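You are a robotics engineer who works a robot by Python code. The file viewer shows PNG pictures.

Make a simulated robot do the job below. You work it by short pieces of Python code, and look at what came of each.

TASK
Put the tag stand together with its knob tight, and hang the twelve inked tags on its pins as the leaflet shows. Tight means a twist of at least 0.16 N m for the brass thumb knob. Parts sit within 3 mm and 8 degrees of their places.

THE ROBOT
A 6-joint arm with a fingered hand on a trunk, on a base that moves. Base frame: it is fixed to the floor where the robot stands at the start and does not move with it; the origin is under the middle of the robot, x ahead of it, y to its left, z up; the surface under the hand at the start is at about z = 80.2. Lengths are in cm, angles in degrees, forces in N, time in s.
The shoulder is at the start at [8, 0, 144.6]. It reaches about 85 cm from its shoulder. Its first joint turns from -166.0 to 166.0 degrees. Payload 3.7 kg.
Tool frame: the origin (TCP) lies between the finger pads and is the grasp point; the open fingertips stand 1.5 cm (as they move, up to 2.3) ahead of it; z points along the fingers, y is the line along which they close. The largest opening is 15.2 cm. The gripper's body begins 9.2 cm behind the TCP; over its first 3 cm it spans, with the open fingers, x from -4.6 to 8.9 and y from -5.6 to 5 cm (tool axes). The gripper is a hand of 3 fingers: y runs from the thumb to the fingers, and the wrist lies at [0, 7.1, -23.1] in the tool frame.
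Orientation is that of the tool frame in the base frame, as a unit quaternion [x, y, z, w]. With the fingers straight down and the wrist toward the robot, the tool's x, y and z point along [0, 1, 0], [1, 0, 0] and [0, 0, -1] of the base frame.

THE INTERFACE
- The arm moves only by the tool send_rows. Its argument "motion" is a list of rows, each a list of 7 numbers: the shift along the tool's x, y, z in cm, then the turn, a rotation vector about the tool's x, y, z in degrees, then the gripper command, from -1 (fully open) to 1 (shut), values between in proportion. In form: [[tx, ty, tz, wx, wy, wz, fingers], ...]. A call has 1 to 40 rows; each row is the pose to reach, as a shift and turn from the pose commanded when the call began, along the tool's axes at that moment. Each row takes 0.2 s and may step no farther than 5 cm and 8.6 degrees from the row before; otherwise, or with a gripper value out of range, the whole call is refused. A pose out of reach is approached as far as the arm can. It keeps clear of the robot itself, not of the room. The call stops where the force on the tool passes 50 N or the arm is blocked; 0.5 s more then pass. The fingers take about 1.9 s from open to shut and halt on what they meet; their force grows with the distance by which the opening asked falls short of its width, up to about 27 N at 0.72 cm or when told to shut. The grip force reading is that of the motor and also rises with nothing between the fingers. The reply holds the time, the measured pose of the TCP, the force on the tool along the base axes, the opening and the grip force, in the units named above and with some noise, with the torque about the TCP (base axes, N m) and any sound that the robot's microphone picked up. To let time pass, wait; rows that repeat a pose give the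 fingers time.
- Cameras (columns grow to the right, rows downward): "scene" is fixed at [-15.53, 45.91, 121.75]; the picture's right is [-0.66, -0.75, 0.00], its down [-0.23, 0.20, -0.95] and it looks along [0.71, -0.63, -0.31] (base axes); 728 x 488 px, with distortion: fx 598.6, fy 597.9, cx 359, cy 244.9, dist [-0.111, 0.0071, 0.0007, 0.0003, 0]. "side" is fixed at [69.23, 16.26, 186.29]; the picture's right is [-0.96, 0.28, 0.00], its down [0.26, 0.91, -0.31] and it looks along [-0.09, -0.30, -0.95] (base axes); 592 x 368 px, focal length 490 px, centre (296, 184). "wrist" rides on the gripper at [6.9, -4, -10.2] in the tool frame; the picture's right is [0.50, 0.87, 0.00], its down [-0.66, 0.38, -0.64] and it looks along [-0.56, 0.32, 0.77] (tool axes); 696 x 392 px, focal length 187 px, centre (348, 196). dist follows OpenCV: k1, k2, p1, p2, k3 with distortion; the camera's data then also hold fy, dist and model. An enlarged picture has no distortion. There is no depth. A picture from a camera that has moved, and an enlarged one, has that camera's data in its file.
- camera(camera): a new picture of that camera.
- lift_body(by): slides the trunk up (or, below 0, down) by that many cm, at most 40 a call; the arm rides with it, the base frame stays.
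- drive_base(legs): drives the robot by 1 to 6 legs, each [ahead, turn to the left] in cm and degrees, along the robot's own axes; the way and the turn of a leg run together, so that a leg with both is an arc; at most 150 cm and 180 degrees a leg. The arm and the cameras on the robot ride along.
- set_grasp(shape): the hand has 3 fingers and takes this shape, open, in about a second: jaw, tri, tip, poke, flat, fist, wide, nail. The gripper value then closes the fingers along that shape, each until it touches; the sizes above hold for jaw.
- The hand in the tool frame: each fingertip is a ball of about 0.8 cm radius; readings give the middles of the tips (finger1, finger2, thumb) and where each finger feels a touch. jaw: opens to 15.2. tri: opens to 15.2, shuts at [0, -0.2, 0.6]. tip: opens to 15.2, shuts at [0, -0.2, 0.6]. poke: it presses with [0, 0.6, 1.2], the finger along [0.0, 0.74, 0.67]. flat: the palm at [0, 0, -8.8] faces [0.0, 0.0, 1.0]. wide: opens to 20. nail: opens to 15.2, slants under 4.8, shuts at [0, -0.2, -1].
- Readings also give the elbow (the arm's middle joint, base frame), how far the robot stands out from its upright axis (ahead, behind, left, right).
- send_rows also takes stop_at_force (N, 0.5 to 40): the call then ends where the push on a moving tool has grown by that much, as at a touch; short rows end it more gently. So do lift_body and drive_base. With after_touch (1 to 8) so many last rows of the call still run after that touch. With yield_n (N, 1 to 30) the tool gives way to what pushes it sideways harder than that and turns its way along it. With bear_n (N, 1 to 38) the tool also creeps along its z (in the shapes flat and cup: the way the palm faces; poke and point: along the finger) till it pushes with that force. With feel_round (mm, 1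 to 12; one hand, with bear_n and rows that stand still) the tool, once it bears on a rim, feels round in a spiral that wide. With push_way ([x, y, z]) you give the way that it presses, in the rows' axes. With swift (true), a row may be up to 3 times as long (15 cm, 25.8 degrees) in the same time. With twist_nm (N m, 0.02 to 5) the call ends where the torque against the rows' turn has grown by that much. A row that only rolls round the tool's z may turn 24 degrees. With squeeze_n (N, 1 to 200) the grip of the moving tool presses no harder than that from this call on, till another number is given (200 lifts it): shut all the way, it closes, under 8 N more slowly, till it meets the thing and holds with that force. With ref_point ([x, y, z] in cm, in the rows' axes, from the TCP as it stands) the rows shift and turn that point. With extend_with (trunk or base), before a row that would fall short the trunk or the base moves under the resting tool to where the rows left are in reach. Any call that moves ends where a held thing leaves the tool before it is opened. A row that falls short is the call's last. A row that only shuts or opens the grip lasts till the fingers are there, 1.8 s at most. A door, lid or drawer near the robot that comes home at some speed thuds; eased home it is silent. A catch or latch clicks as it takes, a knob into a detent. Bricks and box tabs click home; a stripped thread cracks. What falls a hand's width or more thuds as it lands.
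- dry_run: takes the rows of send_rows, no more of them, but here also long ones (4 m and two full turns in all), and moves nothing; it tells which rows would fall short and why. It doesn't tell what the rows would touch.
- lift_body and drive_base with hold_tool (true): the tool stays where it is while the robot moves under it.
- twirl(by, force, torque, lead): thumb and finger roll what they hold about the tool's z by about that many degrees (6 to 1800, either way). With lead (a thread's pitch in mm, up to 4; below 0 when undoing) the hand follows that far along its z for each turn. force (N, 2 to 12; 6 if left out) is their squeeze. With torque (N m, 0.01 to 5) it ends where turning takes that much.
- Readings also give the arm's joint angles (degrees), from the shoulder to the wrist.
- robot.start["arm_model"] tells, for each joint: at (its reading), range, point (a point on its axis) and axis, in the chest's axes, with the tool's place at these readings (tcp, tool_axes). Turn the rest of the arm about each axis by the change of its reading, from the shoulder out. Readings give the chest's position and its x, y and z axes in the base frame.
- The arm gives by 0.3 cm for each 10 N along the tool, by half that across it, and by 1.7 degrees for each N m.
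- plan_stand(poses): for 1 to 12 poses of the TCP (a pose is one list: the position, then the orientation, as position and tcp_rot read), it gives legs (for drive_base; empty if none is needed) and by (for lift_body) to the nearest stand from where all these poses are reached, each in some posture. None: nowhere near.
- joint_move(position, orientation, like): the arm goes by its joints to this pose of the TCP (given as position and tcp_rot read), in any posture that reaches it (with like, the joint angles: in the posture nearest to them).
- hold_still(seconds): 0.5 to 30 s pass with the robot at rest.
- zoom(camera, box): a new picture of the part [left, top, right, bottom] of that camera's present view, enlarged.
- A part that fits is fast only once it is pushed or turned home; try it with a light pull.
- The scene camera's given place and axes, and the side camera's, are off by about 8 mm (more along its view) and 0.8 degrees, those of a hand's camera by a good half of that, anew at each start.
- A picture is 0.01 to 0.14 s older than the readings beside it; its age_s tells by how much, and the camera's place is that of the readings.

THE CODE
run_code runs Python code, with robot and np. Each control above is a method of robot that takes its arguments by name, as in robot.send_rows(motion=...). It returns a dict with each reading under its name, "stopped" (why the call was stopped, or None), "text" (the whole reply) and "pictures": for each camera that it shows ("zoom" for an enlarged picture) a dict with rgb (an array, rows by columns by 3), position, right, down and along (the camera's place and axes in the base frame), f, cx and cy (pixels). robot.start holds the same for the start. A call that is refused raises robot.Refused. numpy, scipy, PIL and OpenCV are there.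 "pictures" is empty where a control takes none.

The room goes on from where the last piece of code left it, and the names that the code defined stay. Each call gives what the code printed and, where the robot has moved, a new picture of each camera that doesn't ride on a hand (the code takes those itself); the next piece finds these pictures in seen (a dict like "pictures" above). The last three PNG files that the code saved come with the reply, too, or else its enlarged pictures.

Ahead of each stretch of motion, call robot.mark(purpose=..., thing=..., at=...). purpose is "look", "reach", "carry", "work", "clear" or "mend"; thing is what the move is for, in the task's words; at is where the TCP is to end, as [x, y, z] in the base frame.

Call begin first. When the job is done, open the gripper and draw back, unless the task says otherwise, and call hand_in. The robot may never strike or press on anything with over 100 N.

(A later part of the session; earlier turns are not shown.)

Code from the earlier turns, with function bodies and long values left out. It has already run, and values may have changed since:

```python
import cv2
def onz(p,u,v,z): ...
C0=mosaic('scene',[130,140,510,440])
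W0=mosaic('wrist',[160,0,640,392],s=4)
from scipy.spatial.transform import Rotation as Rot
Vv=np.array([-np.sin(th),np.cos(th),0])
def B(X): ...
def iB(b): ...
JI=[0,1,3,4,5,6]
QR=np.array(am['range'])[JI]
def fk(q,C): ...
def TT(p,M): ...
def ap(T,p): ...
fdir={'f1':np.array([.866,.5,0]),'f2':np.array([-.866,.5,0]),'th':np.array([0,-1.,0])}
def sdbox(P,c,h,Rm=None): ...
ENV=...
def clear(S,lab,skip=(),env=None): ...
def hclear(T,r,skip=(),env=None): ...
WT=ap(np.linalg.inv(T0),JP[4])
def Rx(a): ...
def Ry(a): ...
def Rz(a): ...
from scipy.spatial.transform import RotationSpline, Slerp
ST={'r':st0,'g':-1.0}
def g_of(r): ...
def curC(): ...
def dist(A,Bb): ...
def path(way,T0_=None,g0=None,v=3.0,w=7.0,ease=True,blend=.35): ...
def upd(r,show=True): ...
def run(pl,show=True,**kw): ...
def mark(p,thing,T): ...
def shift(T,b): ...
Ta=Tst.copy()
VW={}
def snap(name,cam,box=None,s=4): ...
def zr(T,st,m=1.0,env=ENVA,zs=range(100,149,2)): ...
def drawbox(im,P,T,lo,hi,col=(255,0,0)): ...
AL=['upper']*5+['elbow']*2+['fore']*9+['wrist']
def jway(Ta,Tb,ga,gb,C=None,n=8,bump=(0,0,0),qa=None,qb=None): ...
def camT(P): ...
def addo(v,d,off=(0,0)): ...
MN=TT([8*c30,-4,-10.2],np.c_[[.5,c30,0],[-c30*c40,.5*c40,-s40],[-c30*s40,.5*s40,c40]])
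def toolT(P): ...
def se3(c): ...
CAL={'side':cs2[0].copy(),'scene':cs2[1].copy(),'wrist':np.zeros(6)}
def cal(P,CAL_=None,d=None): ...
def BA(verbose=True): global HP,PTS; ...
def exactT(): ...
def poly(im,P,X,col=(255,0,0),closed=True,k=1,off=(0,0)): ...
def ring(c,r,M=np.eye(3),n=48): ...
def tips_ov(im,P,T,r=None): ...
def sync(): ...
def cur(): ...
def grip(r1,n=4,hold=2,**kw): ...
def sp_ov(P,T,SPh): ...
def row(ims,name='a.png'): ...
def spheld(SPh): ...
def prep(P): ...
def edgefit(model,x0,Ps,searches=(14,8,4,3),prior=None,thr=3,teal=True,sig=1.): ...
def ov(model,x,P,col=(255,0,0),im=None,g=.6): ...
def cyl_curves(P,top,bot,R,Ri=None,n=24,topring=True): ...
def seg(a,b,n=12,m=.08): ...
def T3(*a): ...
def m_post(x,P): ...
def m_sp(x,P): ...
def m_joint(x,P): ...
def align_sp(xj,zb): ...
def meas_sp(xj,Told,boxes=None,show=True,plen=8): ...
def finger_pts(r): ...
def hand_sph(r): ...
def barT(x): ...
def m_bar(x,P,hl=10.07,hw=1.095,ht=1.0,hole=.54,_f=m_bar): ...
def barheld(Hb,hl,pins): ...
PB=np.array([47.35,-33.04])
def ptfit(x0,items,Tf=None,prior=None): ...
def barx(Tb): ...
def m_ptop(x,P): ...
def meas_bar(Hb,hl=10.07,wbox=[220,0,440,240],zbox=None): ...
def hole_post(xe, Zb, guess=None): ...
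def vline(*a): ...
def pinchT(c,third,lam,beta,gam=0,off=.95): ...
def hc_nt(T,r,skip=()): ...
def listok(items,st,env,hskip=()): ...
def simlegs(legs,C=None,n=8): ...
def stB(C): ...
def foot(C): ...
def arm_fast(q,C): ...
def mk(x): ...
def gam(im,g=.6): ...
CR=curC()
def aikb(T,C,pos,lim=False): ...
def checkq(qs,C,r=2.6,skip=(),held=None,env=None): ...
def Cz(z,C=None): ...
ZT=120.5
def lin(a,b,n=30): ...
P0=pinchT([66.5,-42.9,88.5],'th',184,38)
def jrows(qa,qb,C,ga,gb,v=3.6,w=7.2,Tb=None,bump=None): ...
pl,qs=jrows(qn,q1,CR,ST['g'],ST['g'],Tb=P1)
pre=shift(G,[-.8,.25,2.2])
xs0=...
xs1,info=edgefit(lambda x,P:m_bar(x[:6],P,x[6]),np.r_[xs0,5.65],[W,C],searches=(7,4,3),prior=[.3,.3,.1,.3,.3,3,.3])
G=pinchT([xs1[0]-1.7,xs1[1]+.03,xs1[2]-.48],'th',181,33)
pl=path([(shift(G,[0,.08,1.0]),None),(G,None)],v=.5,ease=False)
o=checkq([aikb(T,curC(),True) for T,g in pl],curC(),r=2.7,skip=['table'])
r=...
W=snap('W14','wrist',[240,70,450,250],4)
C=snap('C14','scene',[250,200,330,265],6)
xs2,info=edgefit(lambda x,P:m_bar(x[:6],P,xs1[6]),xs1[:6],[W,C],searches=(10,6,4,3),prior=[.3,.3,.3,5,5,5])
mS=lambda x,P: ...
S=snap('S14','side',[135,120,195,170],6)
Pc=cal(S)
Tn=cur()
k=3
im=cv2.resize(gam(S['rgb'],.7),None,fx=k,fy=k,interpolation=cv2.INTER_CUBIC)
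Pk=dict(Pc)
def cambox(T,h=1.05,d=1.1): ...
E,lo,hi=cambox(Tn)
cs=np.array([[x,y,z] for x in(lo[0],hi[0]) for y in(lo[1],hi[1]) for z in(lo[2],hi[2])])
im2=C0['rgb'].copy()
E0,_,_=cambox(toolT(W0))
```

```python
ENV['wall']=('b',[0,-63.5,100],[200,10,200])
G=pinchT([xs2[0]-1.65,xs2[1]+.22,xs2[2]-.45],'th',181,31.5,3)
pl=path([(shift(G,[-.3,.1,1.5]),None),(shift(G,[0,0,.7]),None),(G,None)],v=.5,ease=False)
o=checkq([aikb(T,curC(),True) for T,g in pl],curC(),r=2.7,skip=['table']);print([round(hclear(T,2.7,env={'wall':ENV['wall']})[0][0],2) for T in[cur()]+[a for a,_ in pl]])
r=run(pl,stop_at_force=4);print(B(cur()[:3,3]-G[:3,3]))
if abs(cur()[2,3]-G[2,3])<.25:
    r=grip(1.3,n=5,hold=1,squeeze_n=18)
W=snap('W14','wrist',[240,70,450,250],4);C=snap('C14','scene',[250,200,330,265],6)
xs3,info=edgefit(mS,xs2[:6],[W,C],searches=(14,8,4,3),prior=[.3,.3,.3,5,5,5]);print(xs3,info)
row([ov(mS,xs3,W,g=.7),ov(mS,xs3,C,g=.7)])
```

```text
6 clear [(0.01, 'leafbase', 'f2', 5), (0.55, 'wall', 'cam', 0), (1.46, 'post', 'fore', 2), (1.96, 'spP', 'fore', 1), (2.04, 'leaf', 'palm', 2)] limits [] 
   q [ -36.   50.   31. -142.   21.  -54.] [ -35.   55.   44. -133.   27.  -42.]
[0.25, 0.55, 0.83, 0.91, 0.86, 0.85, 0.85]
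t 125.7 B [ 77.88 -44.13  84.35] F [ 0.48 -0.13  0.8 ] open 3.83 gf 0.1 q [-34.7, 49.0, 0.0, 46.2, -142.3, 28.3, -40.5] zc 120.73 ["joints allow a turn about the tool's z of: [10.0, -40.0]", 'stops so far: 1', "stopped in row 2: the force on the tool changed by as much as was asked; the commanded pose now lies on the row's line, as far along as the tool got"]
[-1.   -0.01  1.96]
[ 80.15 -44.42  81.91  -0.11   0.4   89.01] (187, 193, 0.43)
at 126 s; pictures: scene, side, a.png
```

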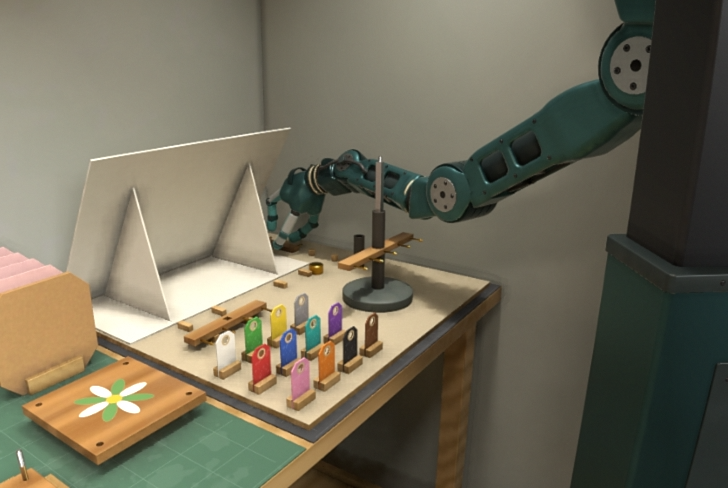

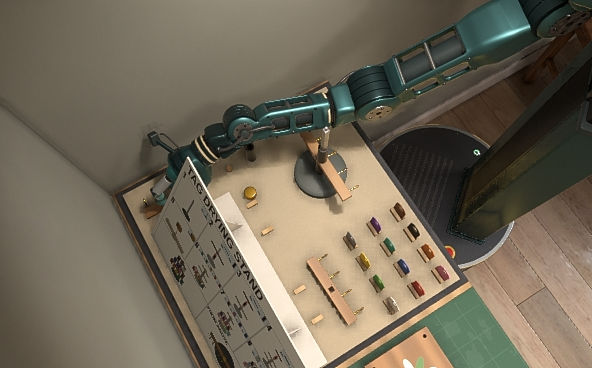

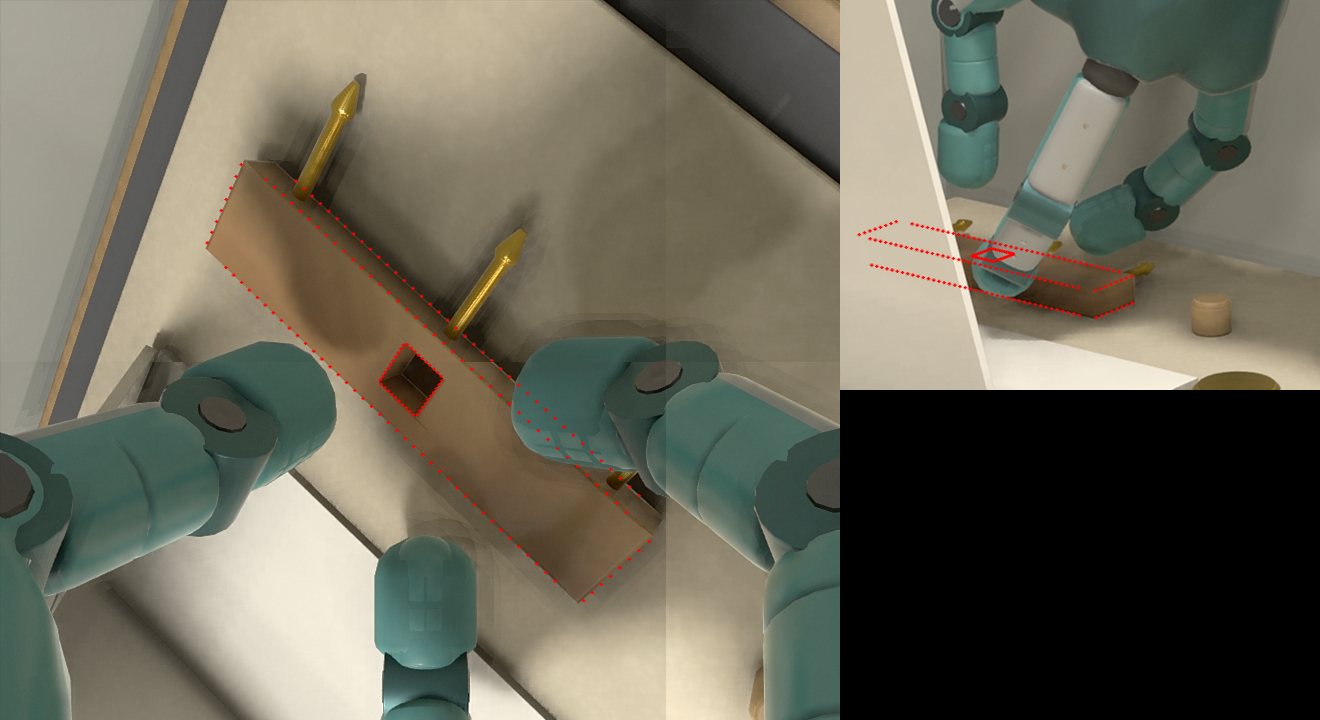

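```python
S=snap('S15','side',[260,70,380,190],6);C=snap('C15','scene',[280,140,420,260],5)
qn=np.array(ST['r']['joint angles'])[JI];Cn=curC();rq_=np.radians(qn);Fq,Ts_=fk(qn,Cn)
Rf=Cn[:3,:3]@Rz(-rq_[0])@Ry(-(rq_[1]+rq_[2]-np.pi/2));wr=ap(Fq,WT)
ims=[]
for P in(S,C):
    P['plen']=8;im=ov(m_post,[*PB,104.33,0,.49],P,(0,0,255),g=.8);drawbox(im,cal(P),TT(wr,Rf@Rx(rq_[3])),[-17.8,-3.2,-3.2],[3.2,3.2,3.2]);ims.append(im)
row(ims)
Tf=TT(wr,Rf@Rx(rq_[3]));pp=np.array([iB([*PB,z]) for z in np.linspace(90,105.2,40)]);d=sdbox(ap(np.linalg.inv(Tf),pp),np.array([-7.3,0,0]),np.array([10.5,3.2,3.2]));print('post axis to forearm box',d.min(),pp[d.argmin(),2])
print(ST['r']['text'])
```

```text
post axis to forearm box 2.4290090787747056 97.7948717948718
time_s: 125.7
position: [86.73, -22.14, 84.35]
tcp_rot: [0.766, -0.577, 0.177, -0.222]
contact_force: [0.5, 0.0, 0.8]
moment: [0.0, 0.0, 0.0]
opening: 3.83
grasp_force: 0.1
shape: jaw
fingertips: [[2.3, 1.24, 0.57], [-2.29, 1.36, 0.63], [-0.01, -2.66, 0.61]]
joint angles: [-34.7, 49.0, 0.0, 46.2, -142.3, 28.3, -40.5]
elbow: [42.35, -25.86, 100.93]
joints allow a turn about the tool's z of: [10.0, -40.0]
trunk travel left (down, up): [-56.8, 27.2]
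robot x, y, heading: [8.17, -20.54, -36.8]
stands out: [70.4, 26.8, 49.3, 30.4]
chest position: [8.19, -20.19, 120.73]
chest axes: [[0.8015, -0.5979, 0.0], [0.5979, 0.8015, 0.0], [0.0, 0.0, 1.0]]
stops so far: 1
stopped in row 2: the force on the tool changed by as much as was asked; the commanded pose now lies on the row's line, as far along as the tool got
at 126 s; pictures: a.png
```

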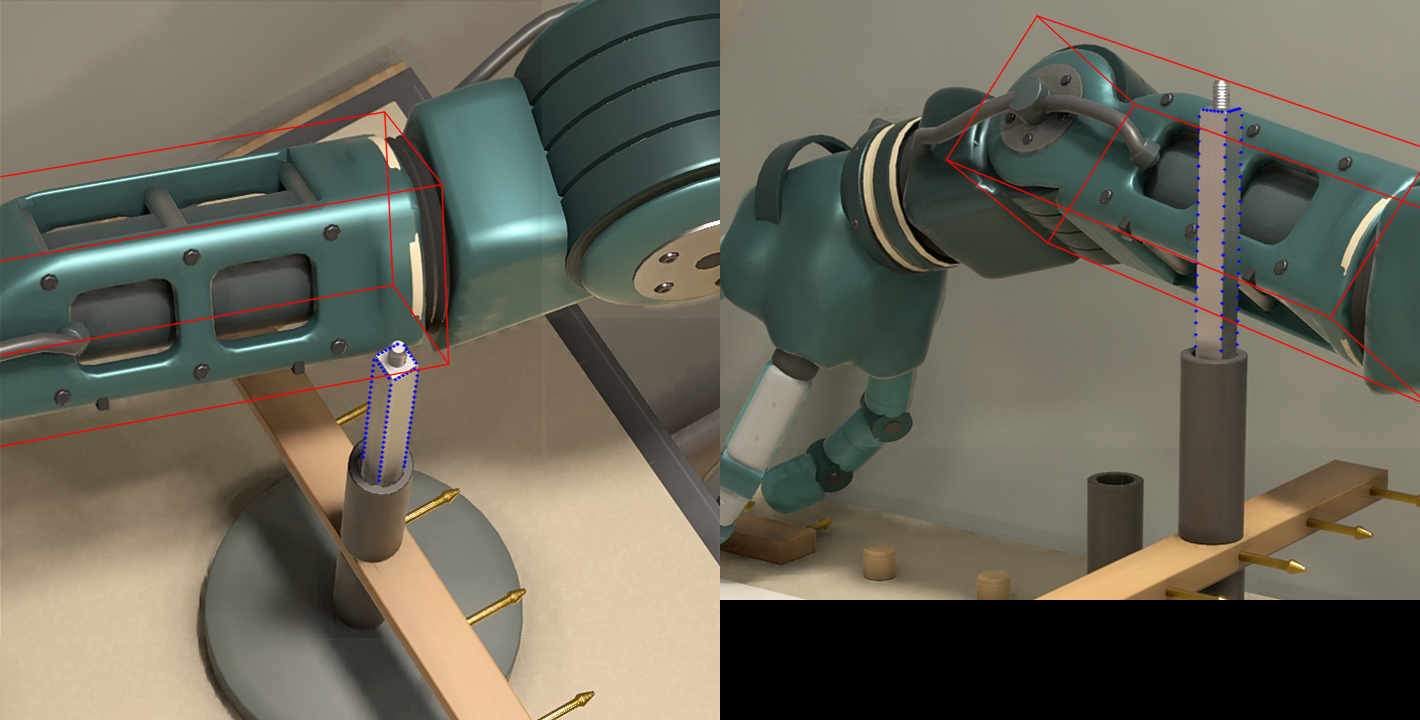

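```python
def gentle(way,step=.35,T0_=None,first=(.06,.14,.25),last=(.2,.1),g=None):
    A=cur() if T0_ is None else T0_;Ts=[A]+way
    D=[max(dist(a,b)[0],dist(a,b)[1]*.3) for a,b in zip(Ts,Ts[1:])];tk=np.r_[0,np.cumsum(D)];tot=tk[-1]
    n=max(0,int(np.ceil((tot-sum(first)-sum(last))/step)));sp=np.array(list(first)+[step]*n+list(last));ts=np.cumsum(sp)/sp.sum()*tot
    sl=Slerp(tk,Rot.from_matrix([T[:3,:3] for T in Ts]));Pk=np.array([T[:3,3] for T in Ts])
    return [(TT(np.array([np.interp(t,tk,Pk[:,j]) for j in range(3)]),sl(min(t,tot)).as_matrix()),ST['g'] if g is None else g) for t in ts]
pl=gentle([shift(G,[-.4,.1,1.5]),shift(G,[0,0,.7]),G],step=.3)
r=run(pl,stop_at_force=5);print(len(pl),B(cur()[:3,3]-G[:3,3]))
if abs(cur()[2,3]-G[2,3])<.25:
    r=grip(1.3,n=5,hold=1,squeeze_n=18)
W=snap('W14','wrist',[240,70,450,250],4);C=snap('C14','scene',[250,200,330,265],6)
xs3,info=edgefit(mS,xs2[:6],[W,C],searches=(14,8,4,3),prior=[.3,.3,.3,5,5,5]);print(xs3,info)
row([ov(mS,xs3,W,g=.7),ov(mS,xs3,C,g=.7)])
```

```text
t 128.2 B [ 79.03 -44.23  83.52] F [-0.38 -0.62  1.5 ] open 3.9 gf 0.1 q [-35.7, 54.5, 0.0, 33.5, -137.5, 23.3, -49.0] zc 120.72 ['touch: [-, [-1.97, 1.75, 1.49], -]', "joints allow a turn about the tool's z of: [0.0, -20.0]", 'stops so far: 1', "stopped in row 10: the force on the tool changed by as much as was asked; the commanded pose now lies on the row's line, as far along as the tool got"]
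11 [ 0.13 -0.13  0.99]
[ 80.13 -44.46  81.92  -0.33   0.45  88.96] (183, 193, 0.42)
at 128 s; pictures: scene, side, a.png
```

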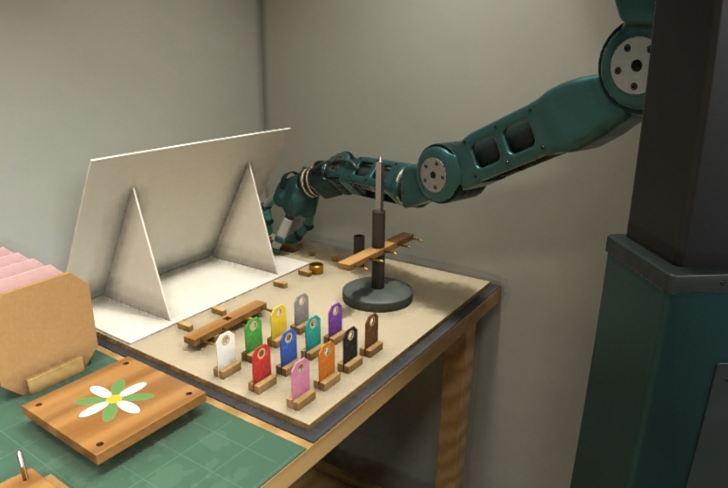

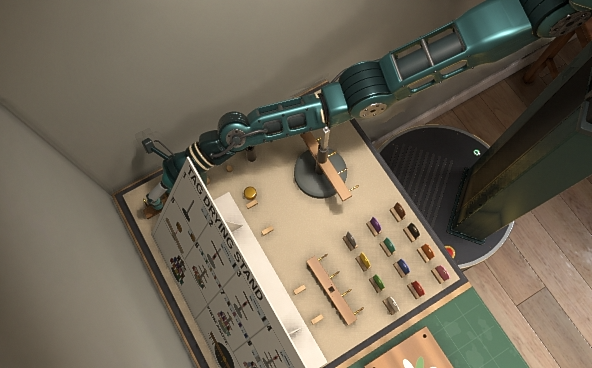

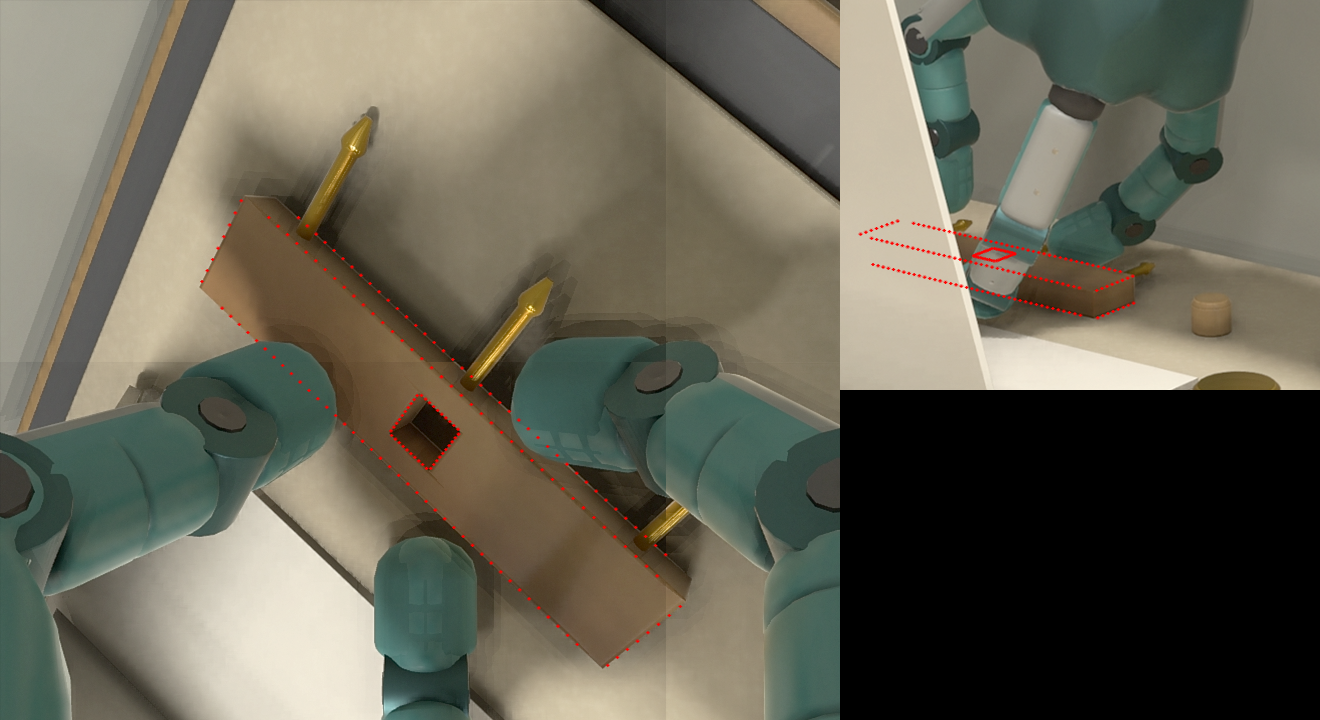

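```python
Tn=cur();pc=B(ap(Tn,[0,.95,.45]));print('pinch now',pc,'touch',B(ap(Tn,[-1.97,1.75,1.49])))
G2=pinchT([pc[0]-.1,-44.3,pc[2]-.05],'th',180.5,31.5,1)
g=g_of(2.35)
pl=gentle([G2],first=(.1,.2),last=(.1,),step=.3,g=g)+[(G2,g)]+[(shift(G2,[0,0,-d]),g) for d in(.08,.16,.24,.32,.4,.48)]
r=run(pl,stop_at_force=5);print(B(ap(cur(),[0,.95,.45])),r['fingertips'])
```

```text
pinch now [ 78.56 -44.32  82.46] touch [ 78.37 -42.43  81.05]
t 131.0 B [ 78.96 -44.32  83.46] F [0.93 0.37 0.5 ] open 3.0 gf 0.0 q [-35.4, 54.2, 0.0, 34.1, -137.6, 23.3, -46.7] zc 120.72 ['touch: [-, [-1.63, 1.59, 1.63], -]', "joints allow a turn about the tool's z of: [0.0, -20.0]", 'stops so far: 1', "stopped in row 11: the force on the tool changed by as much as was asked; the commanded pose now lies on the row's line, as far along as the tool got"]
[ 78.33 -44.27  82.37] [[2.12, 1.24, 0.63], [-2.14, 1.21, 0.63], [-0.05, -2.37, 0.71]]
at 131 s; pictures: scene, side
```

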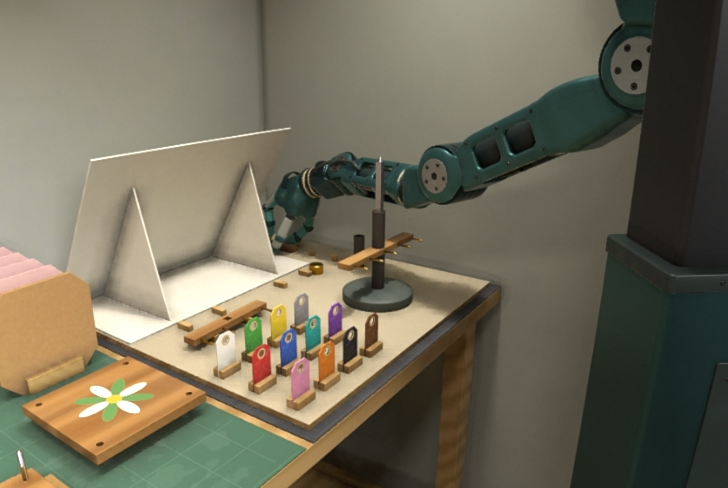

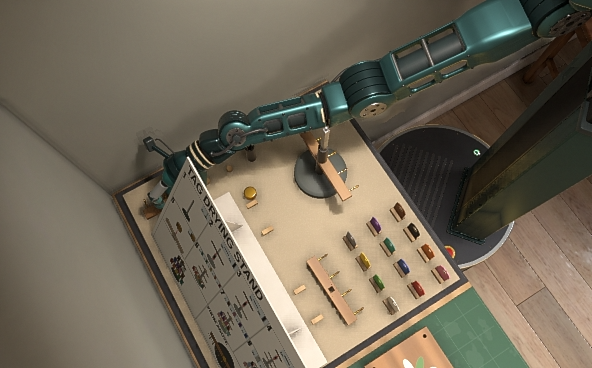

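```python
Tn=cur()
pl=[(shift(Tn,[0,-.03,-d]),g_of(r_)) for d,r_ in((.1,2.35),(.2,2.15),(.27,1.95),(.33,1.7),(.35,1.3),(.35,1.3))]
r=run(pl,squeeze_n=14);print(r['fingertips'])
def touches(r):
    t=r.get('touch');print('touch world',[None if (a is None or isinstance(a,str)) else B(ap(cur(),a)).round(2).tolist() for a in t] if t else None)
touches(r)
W=snap('W14','wrist',[240,70,450,250],4);C=snap('C14','scene',[250,200,330,265],6)
xs3,info=edgefit(mS,xs2[:6],[W,C],searches=(14,8,4,3),prior=[.3,.3,.3,5,5,5]);print(xs3,info)
row([ov(mS,xs3,W,g=.7),ov(mS,xs3,C,g=.7)])
```

```text
t 142.0 B [ 78.85 -44.16  82.97] F [-1.07 -1.26  2.6 ] open 2.38 gf 13.8 q [-35.4, 54.2, 0.0, 33.5, -136.7, 22.9, -47.7] zc 120.75 ['touch: [[1.11, 0.91, 0.56], [-1.24, 1.02, 0.46], -]', "joints allow a turn about the tool's z of: [0.0, -20.0]", 'stops so far: 1']
[[1.63, 0.85, 0.45], [-1.75, 0.97, 0.47], [-0.02, -0.73, -0.06]]
touch world [[78.32, -45.31, 82.1], [78.16, -42.96, 82.08], None]
[ 80.13 -44.18  81.95  -0.08   0.21  87.81] (140, 144, 0.53)
at 144 s; pictures: scene, side, a.png
```

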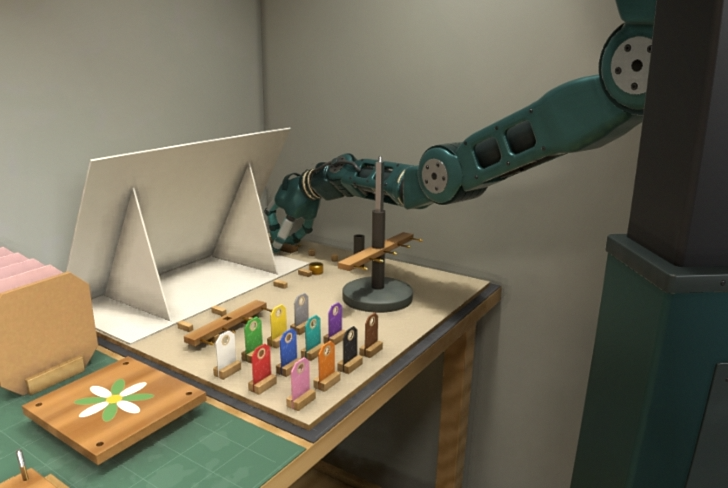

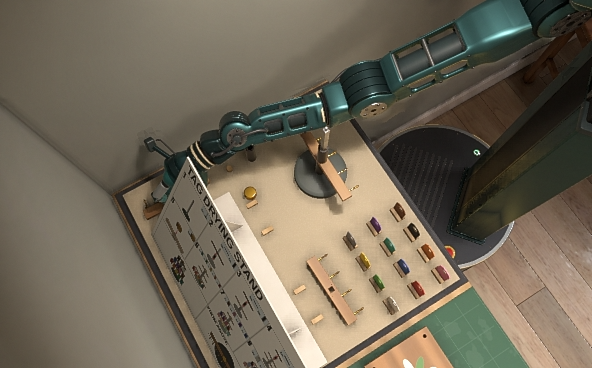

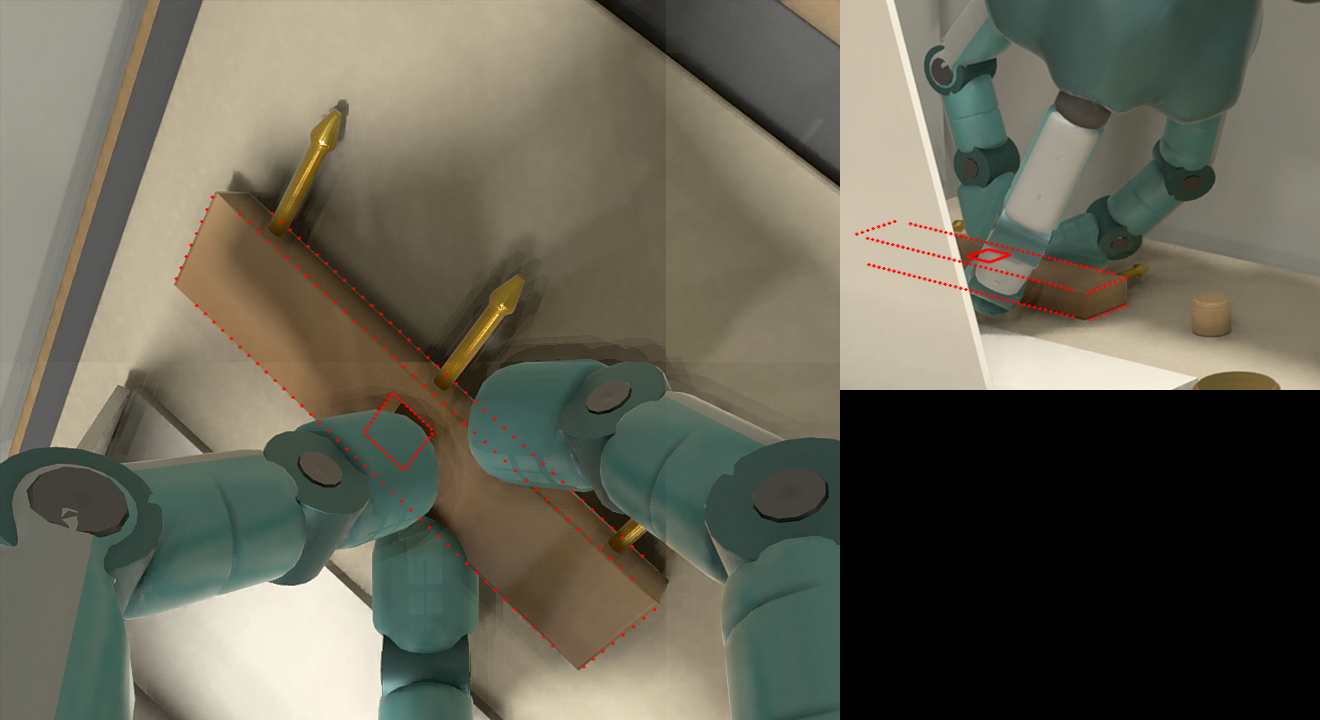

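```python
Tg=cur();Hb=np.linalg.inv(Tg)@barT(xs3)
mark('carry','short bar',iB([57.5,-25,83]))
pl=gentle([shift(Tg,[-.3,0,2.2])],step=.6,first=(.1,.25,.45),last=(.3,))
r=run(pl);print(r['fingertips']);touches(r)
W=snap('W14','wrist',[240,70,450,250],4);C=snap('C14','scene',[250,190,330,265],6)
x0=barx(cur()@Hb);xs4,info=edgefit(mS,x0,[W,C],searches=(14,8,4,3),prior=[.3,.3,.3,8,8,8]);print(x0,xs4,info)
row([ov(mS,xs4,W,g=.7),ov(mS,xs4,C,g=.7)])
```

```text
t 145.8 B [ 78.29 -44.29  84.99] F [-0.15 -0.17 -1.4 ] open 2.36 gf 14.0 q [-35.2, 51.7, 0.0, 43.1, -145.8, 28.6, -37.7] zc 120.72 ['touch: [[0.99, 0.98, 0.6], [-1.21, 1.08, 0.47], -]', "joints allow a turn about the tool's z of: [10.0, -30.0]", 'stops so far: 1']
[[1.63, 0.85, 0.45], [-1.75, 0.97, 0.47], [-0.02, -0.73, -0.06]]
touch world [[77.9, -45.34, 83.94], [77.73, -43.14, 83.95], None]
[ 79.74 -44.32  83.86   0.02   0.04  87.83] [ 79.8  -44.28  83.82   0.94   1.02  88.74] (137, 151, 0.63)
at 148 s; pictures: scene, side, a.png
```

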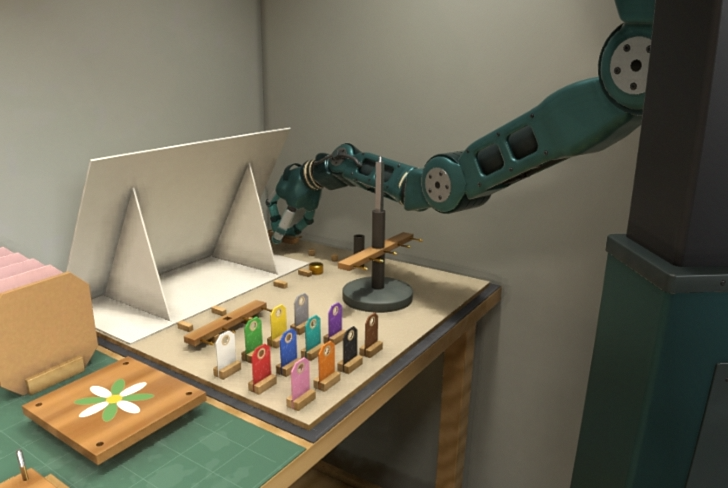

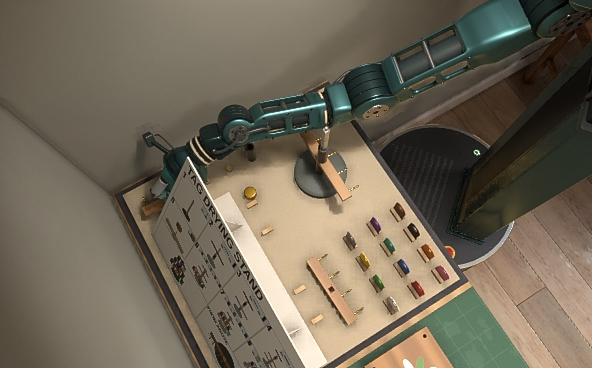

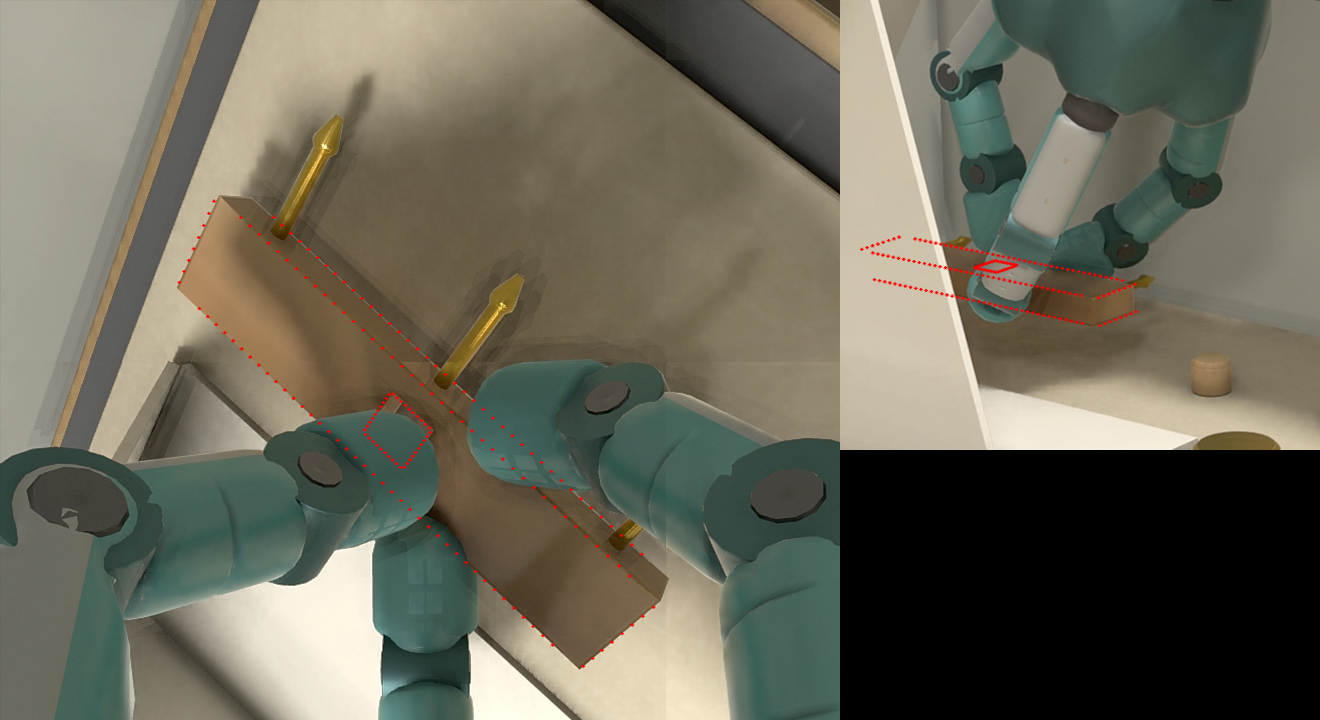

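```python
import inspect
names=['snap','cal','proj','ray','onz','T3','BA','addo','edgefit','ov','row','gam','m_bar','barT','barx','ptfit','m_post','m_sp','m_joint','m_ptop','tips_ov','cur','curC','Cz','stB','simlegs','foot','ori','sp_ori','pref','pinchT','at','shift','dist','path','gentle','jway','jrows','torows','run','grip','g_of','r_of','upd','mark','touches','aik','aikb','fk','zr','zrange','standC','check','checkq','hclear','arm_fast','barheld','spheld','lin','meas_bar','meas_sp','align_sp','B','iB']
print(ST['r']['text'])
print(barx(cur()@Hb), xs4)
S=snap('s0','side');C=snap('c0','scene');W=snap('w0','wrist')
from PIL import Image
Image.fromarray(gam(S['rgb'],.8)).resize((1184,736),Image.BICUBIC).save('a.png')
Image.fromarray(gam(C['rgb'],.8)).resize((1456,976),Image.BICUBIC).save('b.png')
Image.fromarray(gam(W['rgb'],.8)).resize((1392,784),Image.BICUBIC).save('c.png')
```

```text
time_s: 145.8
position: [87.17, -22.19, 84.99]
tcp_rot: [0.768, -0.581, 0.172, -0.208]
contact_force: [-0.1, -0.2, -1.4]
moment: [-0.03, 0.0, 0.02]
opening: 2.36
grasp_force: 14.0
shape: jaw
fingertips: [[1.63, 0.85, 0.45], [-1.75, 0.97, 0.47], [-0.02, -0.73, -0.06]]
touch: [[0.99, 0.98, 0.6], [-1.21, 1.08, 0.47], -]
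joint angles: [-35.2, 51.7, 0.0, 43.1, -145.8, 28.6, -37.7]
elbow: [43.71, -25.94, 102.26]
joints allow a turn about the tool's z of: [10.0, -30.0]
trunk travel left (down, up): [-56.8, 27.2]
robot x, y, heading: [8.17, -20.54, -36.8]
stands out: [70.9, 26.8, 49.4, 30.4]
chest position: [8.1, -20.44, 120.72]
chest axes: [[0.8016, -0.5979, 0.0], [0.5979, 0.8016, -0.0001], [0.0, 0.0001, 1.0]]
stops so far: 1
[ 79.74 -44.32  83.86   0.02   0.04  87.83] [ 79.8  -44.28  83.82   0.94   1.02  88.74]
at 150 s; pictures: a.png, b.png, c.png
```

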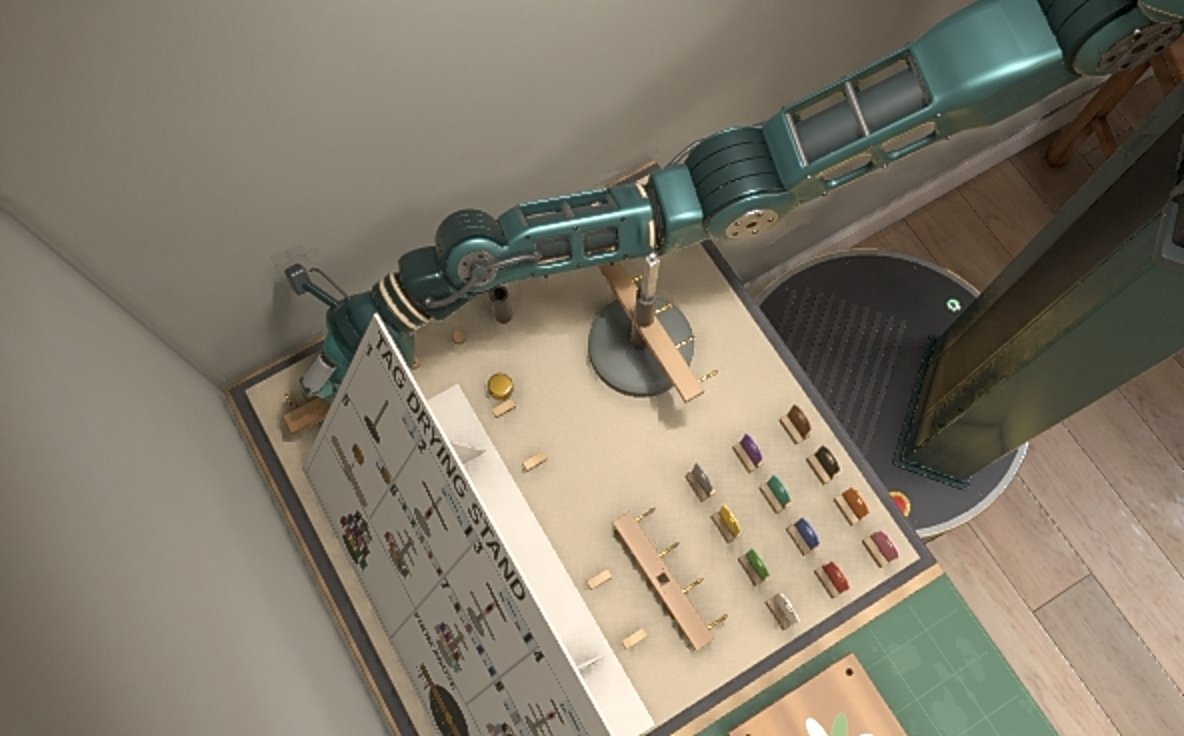

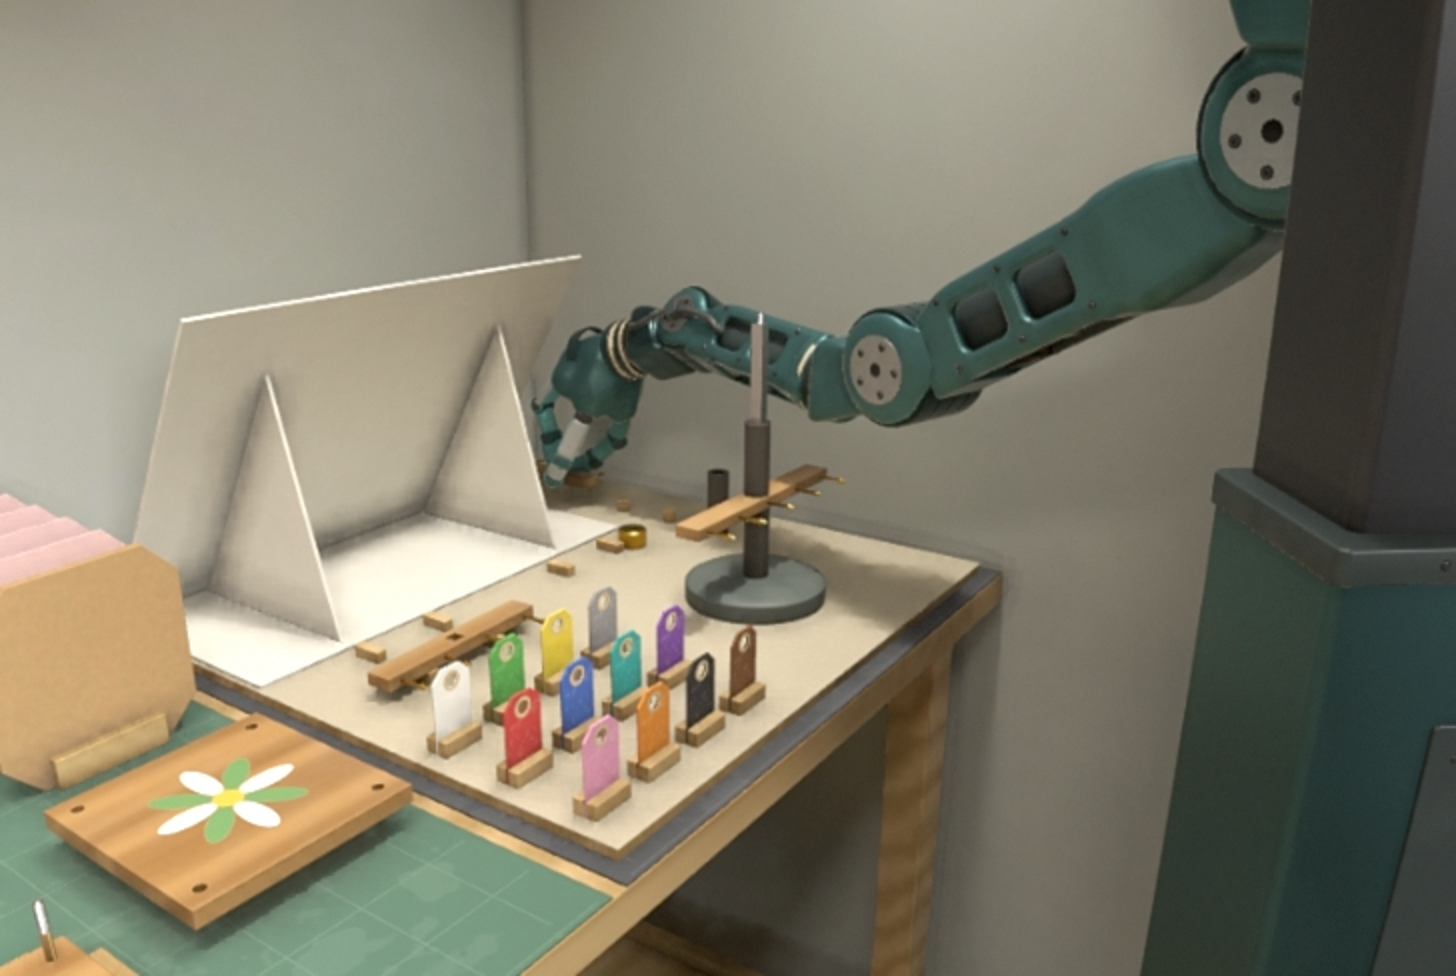

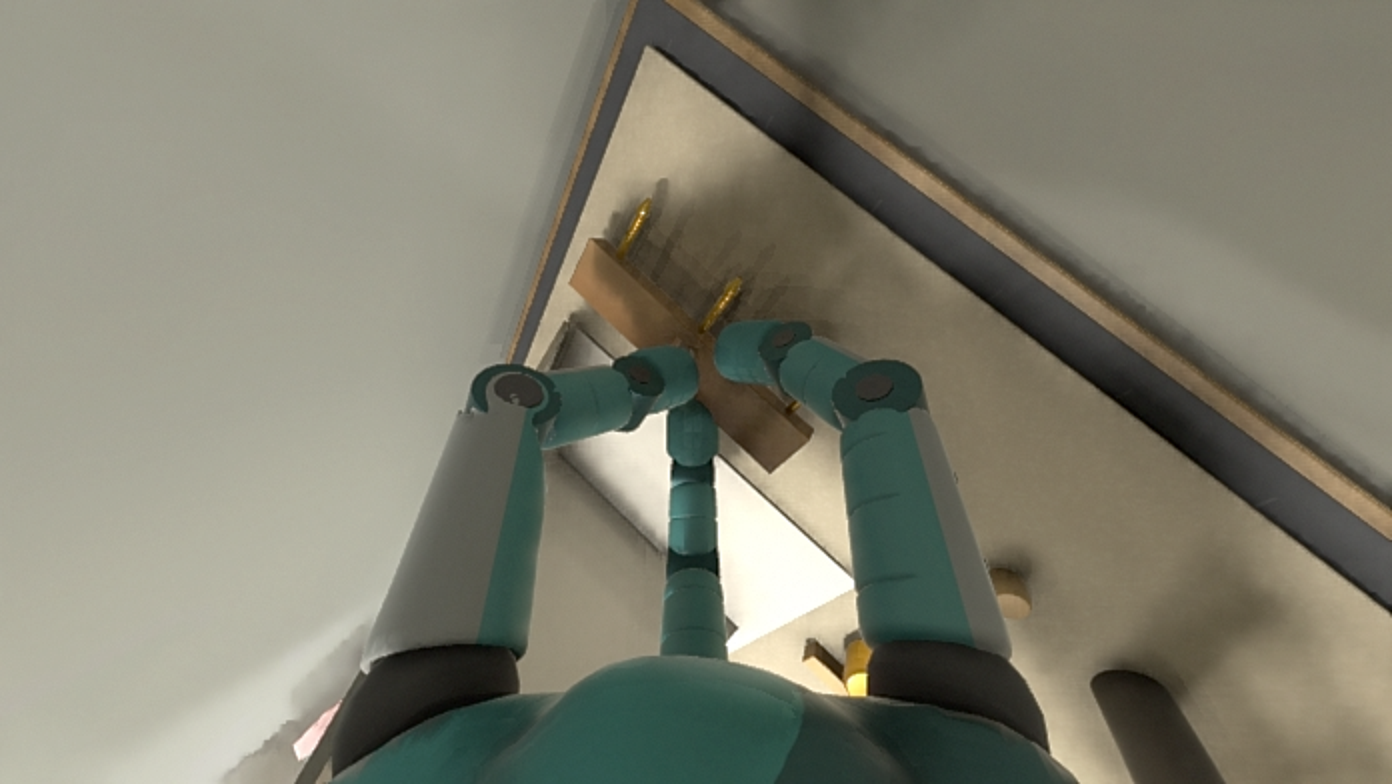

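```python
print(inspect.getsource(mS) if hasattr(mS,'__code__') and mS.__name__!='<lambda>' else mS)
W=snap('W5','wrist',[260,70,440,250],4)
x5,info=edgefit(mS,xs4,[W],searches=(8,5,3,3),prior=[.3]*3+[3]*3);print(xs4,x5,info)
row([ov(mS,x5,W),ov(mS,xs4,W)])
print([k for k in VW.keys()][-20:])
```

```text
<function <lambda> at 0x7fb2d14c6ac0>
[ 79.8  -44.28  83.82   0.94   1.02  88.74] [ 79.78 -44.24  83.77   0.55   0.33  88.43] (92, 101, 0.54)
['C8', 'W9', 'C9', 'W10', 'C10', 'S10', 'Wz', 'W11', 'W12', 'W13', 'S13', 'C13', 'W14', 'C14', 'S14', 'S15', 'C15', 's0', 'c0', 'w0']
at 153 s; pictures: a.png
```

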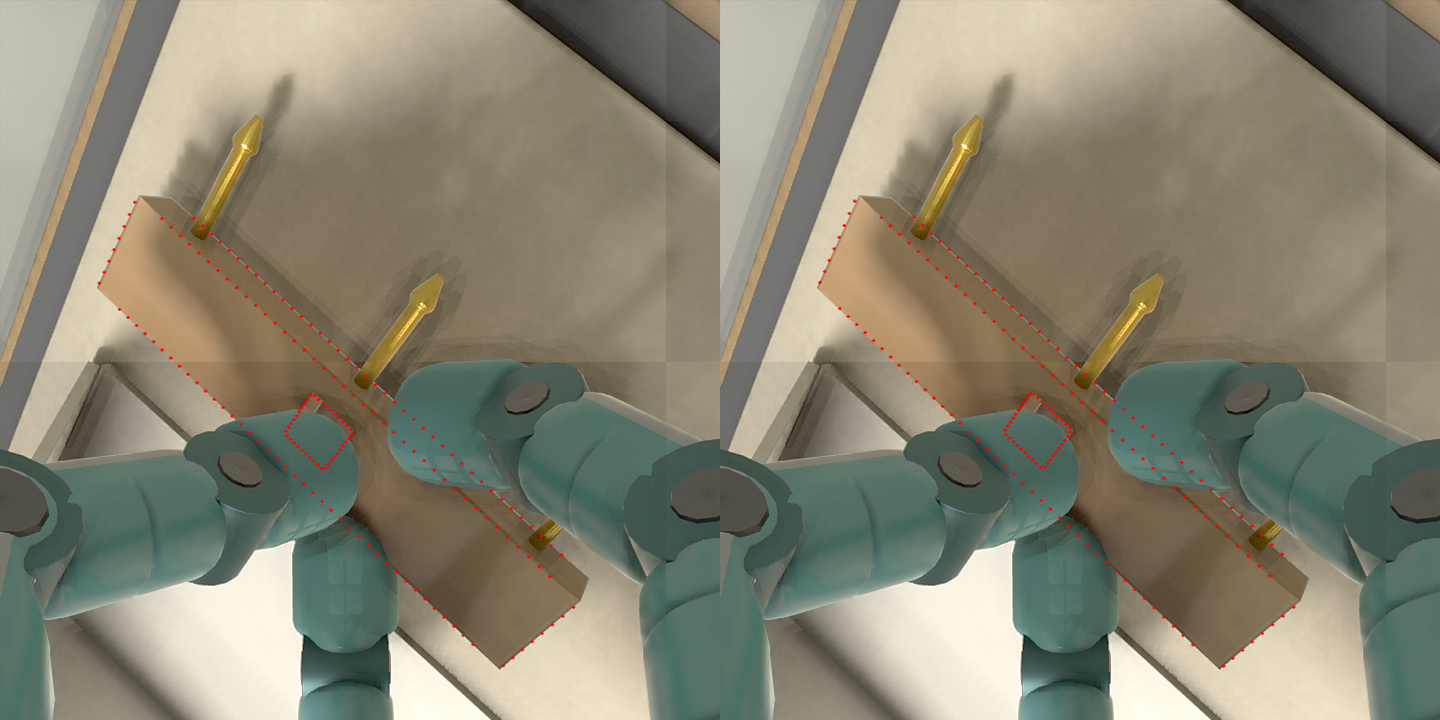

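```python
xs5=(np.array(xs4)+x5)/2
Hb=np.linalg.inv(cur())@barT(xs5);HS=barheld(Hb,5.61,[-4.42,0,4.42])
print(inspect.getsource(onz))
Sc=cal(VW['s0'])
for px in [(525,80),(545,45),(590,30)]: print(px,B(onz(Sc,np.array(px,float),0.)),B(onz(Sc,np.array(px,float),30.)))
print('QR',QR)
C0=curC();print(stB(C0))
Tn=cur();pc=B(ap(Tn,-fdir['th']*.95+[0,0,.45]));print('pinch',pc)
print(dist(Tn,pinchT(pc,'th',180.5,31.5)))
def poseb(xb): return barT(np.array(xb,float))@np.linalg.inv(Hb)
# retreat candidates
P0=pinchT([66.5,-42.9,88.5],'th',184,38)
Ta=shift(Tn,[-1.0,.5,.9])
pl=path([(Ta,None),(pinchT([72,-43.2,86.6],'th',182,34),None),(P0,None)],v=2.0,w=4)
qs=[aikb(T,C0,True) for T,g in pl];checkq(qs,C0,1.6,held=HS)
for T,q in zip([p[0] for p in pl],qs): print(B(T[:3,3]),q.round(),hclear(T,1.6)[:3],clear(arm_fast(q,C0)[0],AL)[:1])
# set-down on long bar's rests from A
Tset=poseb([64.9,-9.6,82.95,0,0,0])
for st in [(6,-1.7,-15),(4,-4,-25),(3,-8,-35)]:
    print(st,zr(Tset,st,env=ENV))
print(hclear(Tset,1.6)[:5],hclear(Tset,2.9)[:5])
```

```text
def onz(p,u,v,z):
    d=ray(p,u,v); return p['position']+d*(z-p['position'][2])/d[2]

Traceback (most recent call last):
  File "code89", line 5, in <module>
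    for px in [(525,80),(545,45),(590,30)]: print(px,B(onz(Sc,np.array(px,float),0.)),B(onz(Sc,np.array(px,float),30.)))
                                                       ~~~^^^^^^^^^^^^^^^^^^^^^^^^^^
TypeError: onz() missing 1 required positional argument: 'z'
at 153 s; pictures: none, as the robot has not moved
```

```python
for px in [(525,80),(545,45),(590,30)]: print(px,B(onz(Sc,*px,0.)),B(onz(Sc,*px,30.)))
print('QR',QR)
C0=curC();print(stB(C0))
Tn=cur();pc=B(ap(Tn,-fdir['th']*.95+[0,0,.45]));print('pinch',pc)
print(dist(Tn,pinchT(pc,'th',180.5,31.5)))
def poseb(xb): return barT(np.array(xb,float))@np.linalg.inv(Hb)
P0=pinchT([66.5,-42.9,88.5],'th',184,38)
Ta=shift(Tn,[-1.0,.5,.9])
pl=path([(Ta,None),(pinchT([72,-43.2,86.6],'th',182,34),None),(P0,None)],v=2.0,w=4)
qs=[aikb(T,C0,True) for T,g in pl];checkq(qs,C0,1.6,held=HS)
for T,q in zip([p[0] for p in pl],qs): print(B(T[:3,3]),q.round(),hclear(T,1.6)[:3],clear(arm_fast(q,C0)[0],AL)[:1])
Tset=poseb([64.9,-9.6,82.95,0,0,0])
for st in [(6,-1.7,-15),(4,-4,-25),(3,-8,-35)]:
    print(st,zr(Tset,st,env=ENV))
print(hclear(Tset,1.6)[:5],hclear(Tset,2.9)[:5])
```

```text
(525, 80) [-69.57 -47.61  -0.  ] [-46.84 -40.4   30.  ]
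(545, 45) [-88.47 -56.87   0.  ] [-62.7  -48.17  30.  ]
(590, 30) [-110.86  -52.62    0.  ] [-81.47 -44.61  30.  ]
QR [[-164.  164.]
 [ -66.  124.]
 [   2.  147.]
 [-164.  164.]
 [-115.   55.]
 [-172.  172.]]
[  2.45 -21.85 -51.94]
pinch [ 77.84 -44.35  84.06]
(np.float64(0.016017372894527742), np.float64(1.1728389651274715))
8 clear [(0.63, 'wall', 'cam', 0), (1.93, 'post', 'fore', 0), (2.07, 'leaf', 'palm', 0), (2.08, 'sp3', 'held', 1), (2.17, 'table', 'held', 0)] limits [] 
   q [ -35.   28.   49. -151.   32.  -34.] [ -30.   50.   95. -146.   51.  -28.]
[ 77.75 -43.99  85.54] [ -35.   50.   49. -149.   32.  -34.] [(0.63, 'wall', 'cam'), (2.08, 'leaf', 'palm'), (2.63, 'table', 'f29')] [(1.93, 'post', 'fore')]
[ 76.07 -43.65  86.3 ] [ -35.   45.   59. -151.   37.  -30.] [(0.89, 'wall', 'cam'), (2.84, 'leaf', 'th4'), (3.39, 'table', 'f29')] [(2.22, 'post', 'fore')]
[ 74.27 -43.41  86.91] [ -34.   41.   68. -151.   41.  -29.] [(1.01, 'wall', 'cam'), (3.29, 'leaf', 'th4'), (3.57, 'sp3', 'f19')] [(2.76, 'post', 'fore')]
[ 72.47 -43.21  87.53] [ -33.   37.   76. -151.   44.  -28.] [(1.12, 'wall', 'cam'), (3.35, 'sp3', 'f19'), (4.09, 'leaf', 'th4')] [(3.33, 'spP', 'fore')]
[ 70.67 -43.08  88.15] [ -32.   34.   83. -149.   46.  -28.] [(1.2, 'wall', 'cam'), (3.84, 'sp3', 'f19'), (5.07, 'leafbase', 'f29')] [(4.03, 'pL0', 'fore')]
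[ 68.87 -42.97  88.78] [ -31.   31.   89. -148.   49.  -28.] [(1.26, 'wall', 'cam'), (4.57, 'sp3', 'f19'), (5.36, 'sp2', 'f19')] [(4.4, 'pL0', 'fore')]
[ 67.6  -42.9   89.22] [ -30.   29.   93. -147.   50.  -28.] [(1.3, 'wall', 'cam'), (4.83, 'sp1', 'f15'), (5.23, 'sp2', 'f19')] [(4.84, 'pL0', 'fore')]
[ 66.97 -42.87  89.44] [ -30.   28.   95. -146.   51.  -28.] [(1.32, 'wall', 'cam'), (4.48, 'sp1', 'f15'), (5.27, 'sp2', 'f19')] [(4.85, 'wall', 'wrist')]
(6, -1.7, -15) (118, 128, (8.03, 126, [-30, 45, 42, -71, -102, -84]))
(4, -4, -25) (112, 122, (8.03, 122, [-43, 57, 26, -70, -104, -79]))
(3, -8, -35) (108, 110, (5.75, 110, [-57, 69, 26, -73, -111, -89]))
[(0.52, 'rib2', 'f26'), (1.0, 'leafbase', 'f29'), (1.07, 'barM', 'f17'), (1.15, 'table', 'f29'), (7.16, 'leaf', 'neck')] [(-0.07, 'rib2', 'f27'), (0.24, 'barM', 'f17'), (0.38, 'leafbase', 'f29'), (0.71, 'table', 'f29'), (7.16, 'leaf', 'neck')]
at 153 s; pictures: none, as the robot has not moved
```

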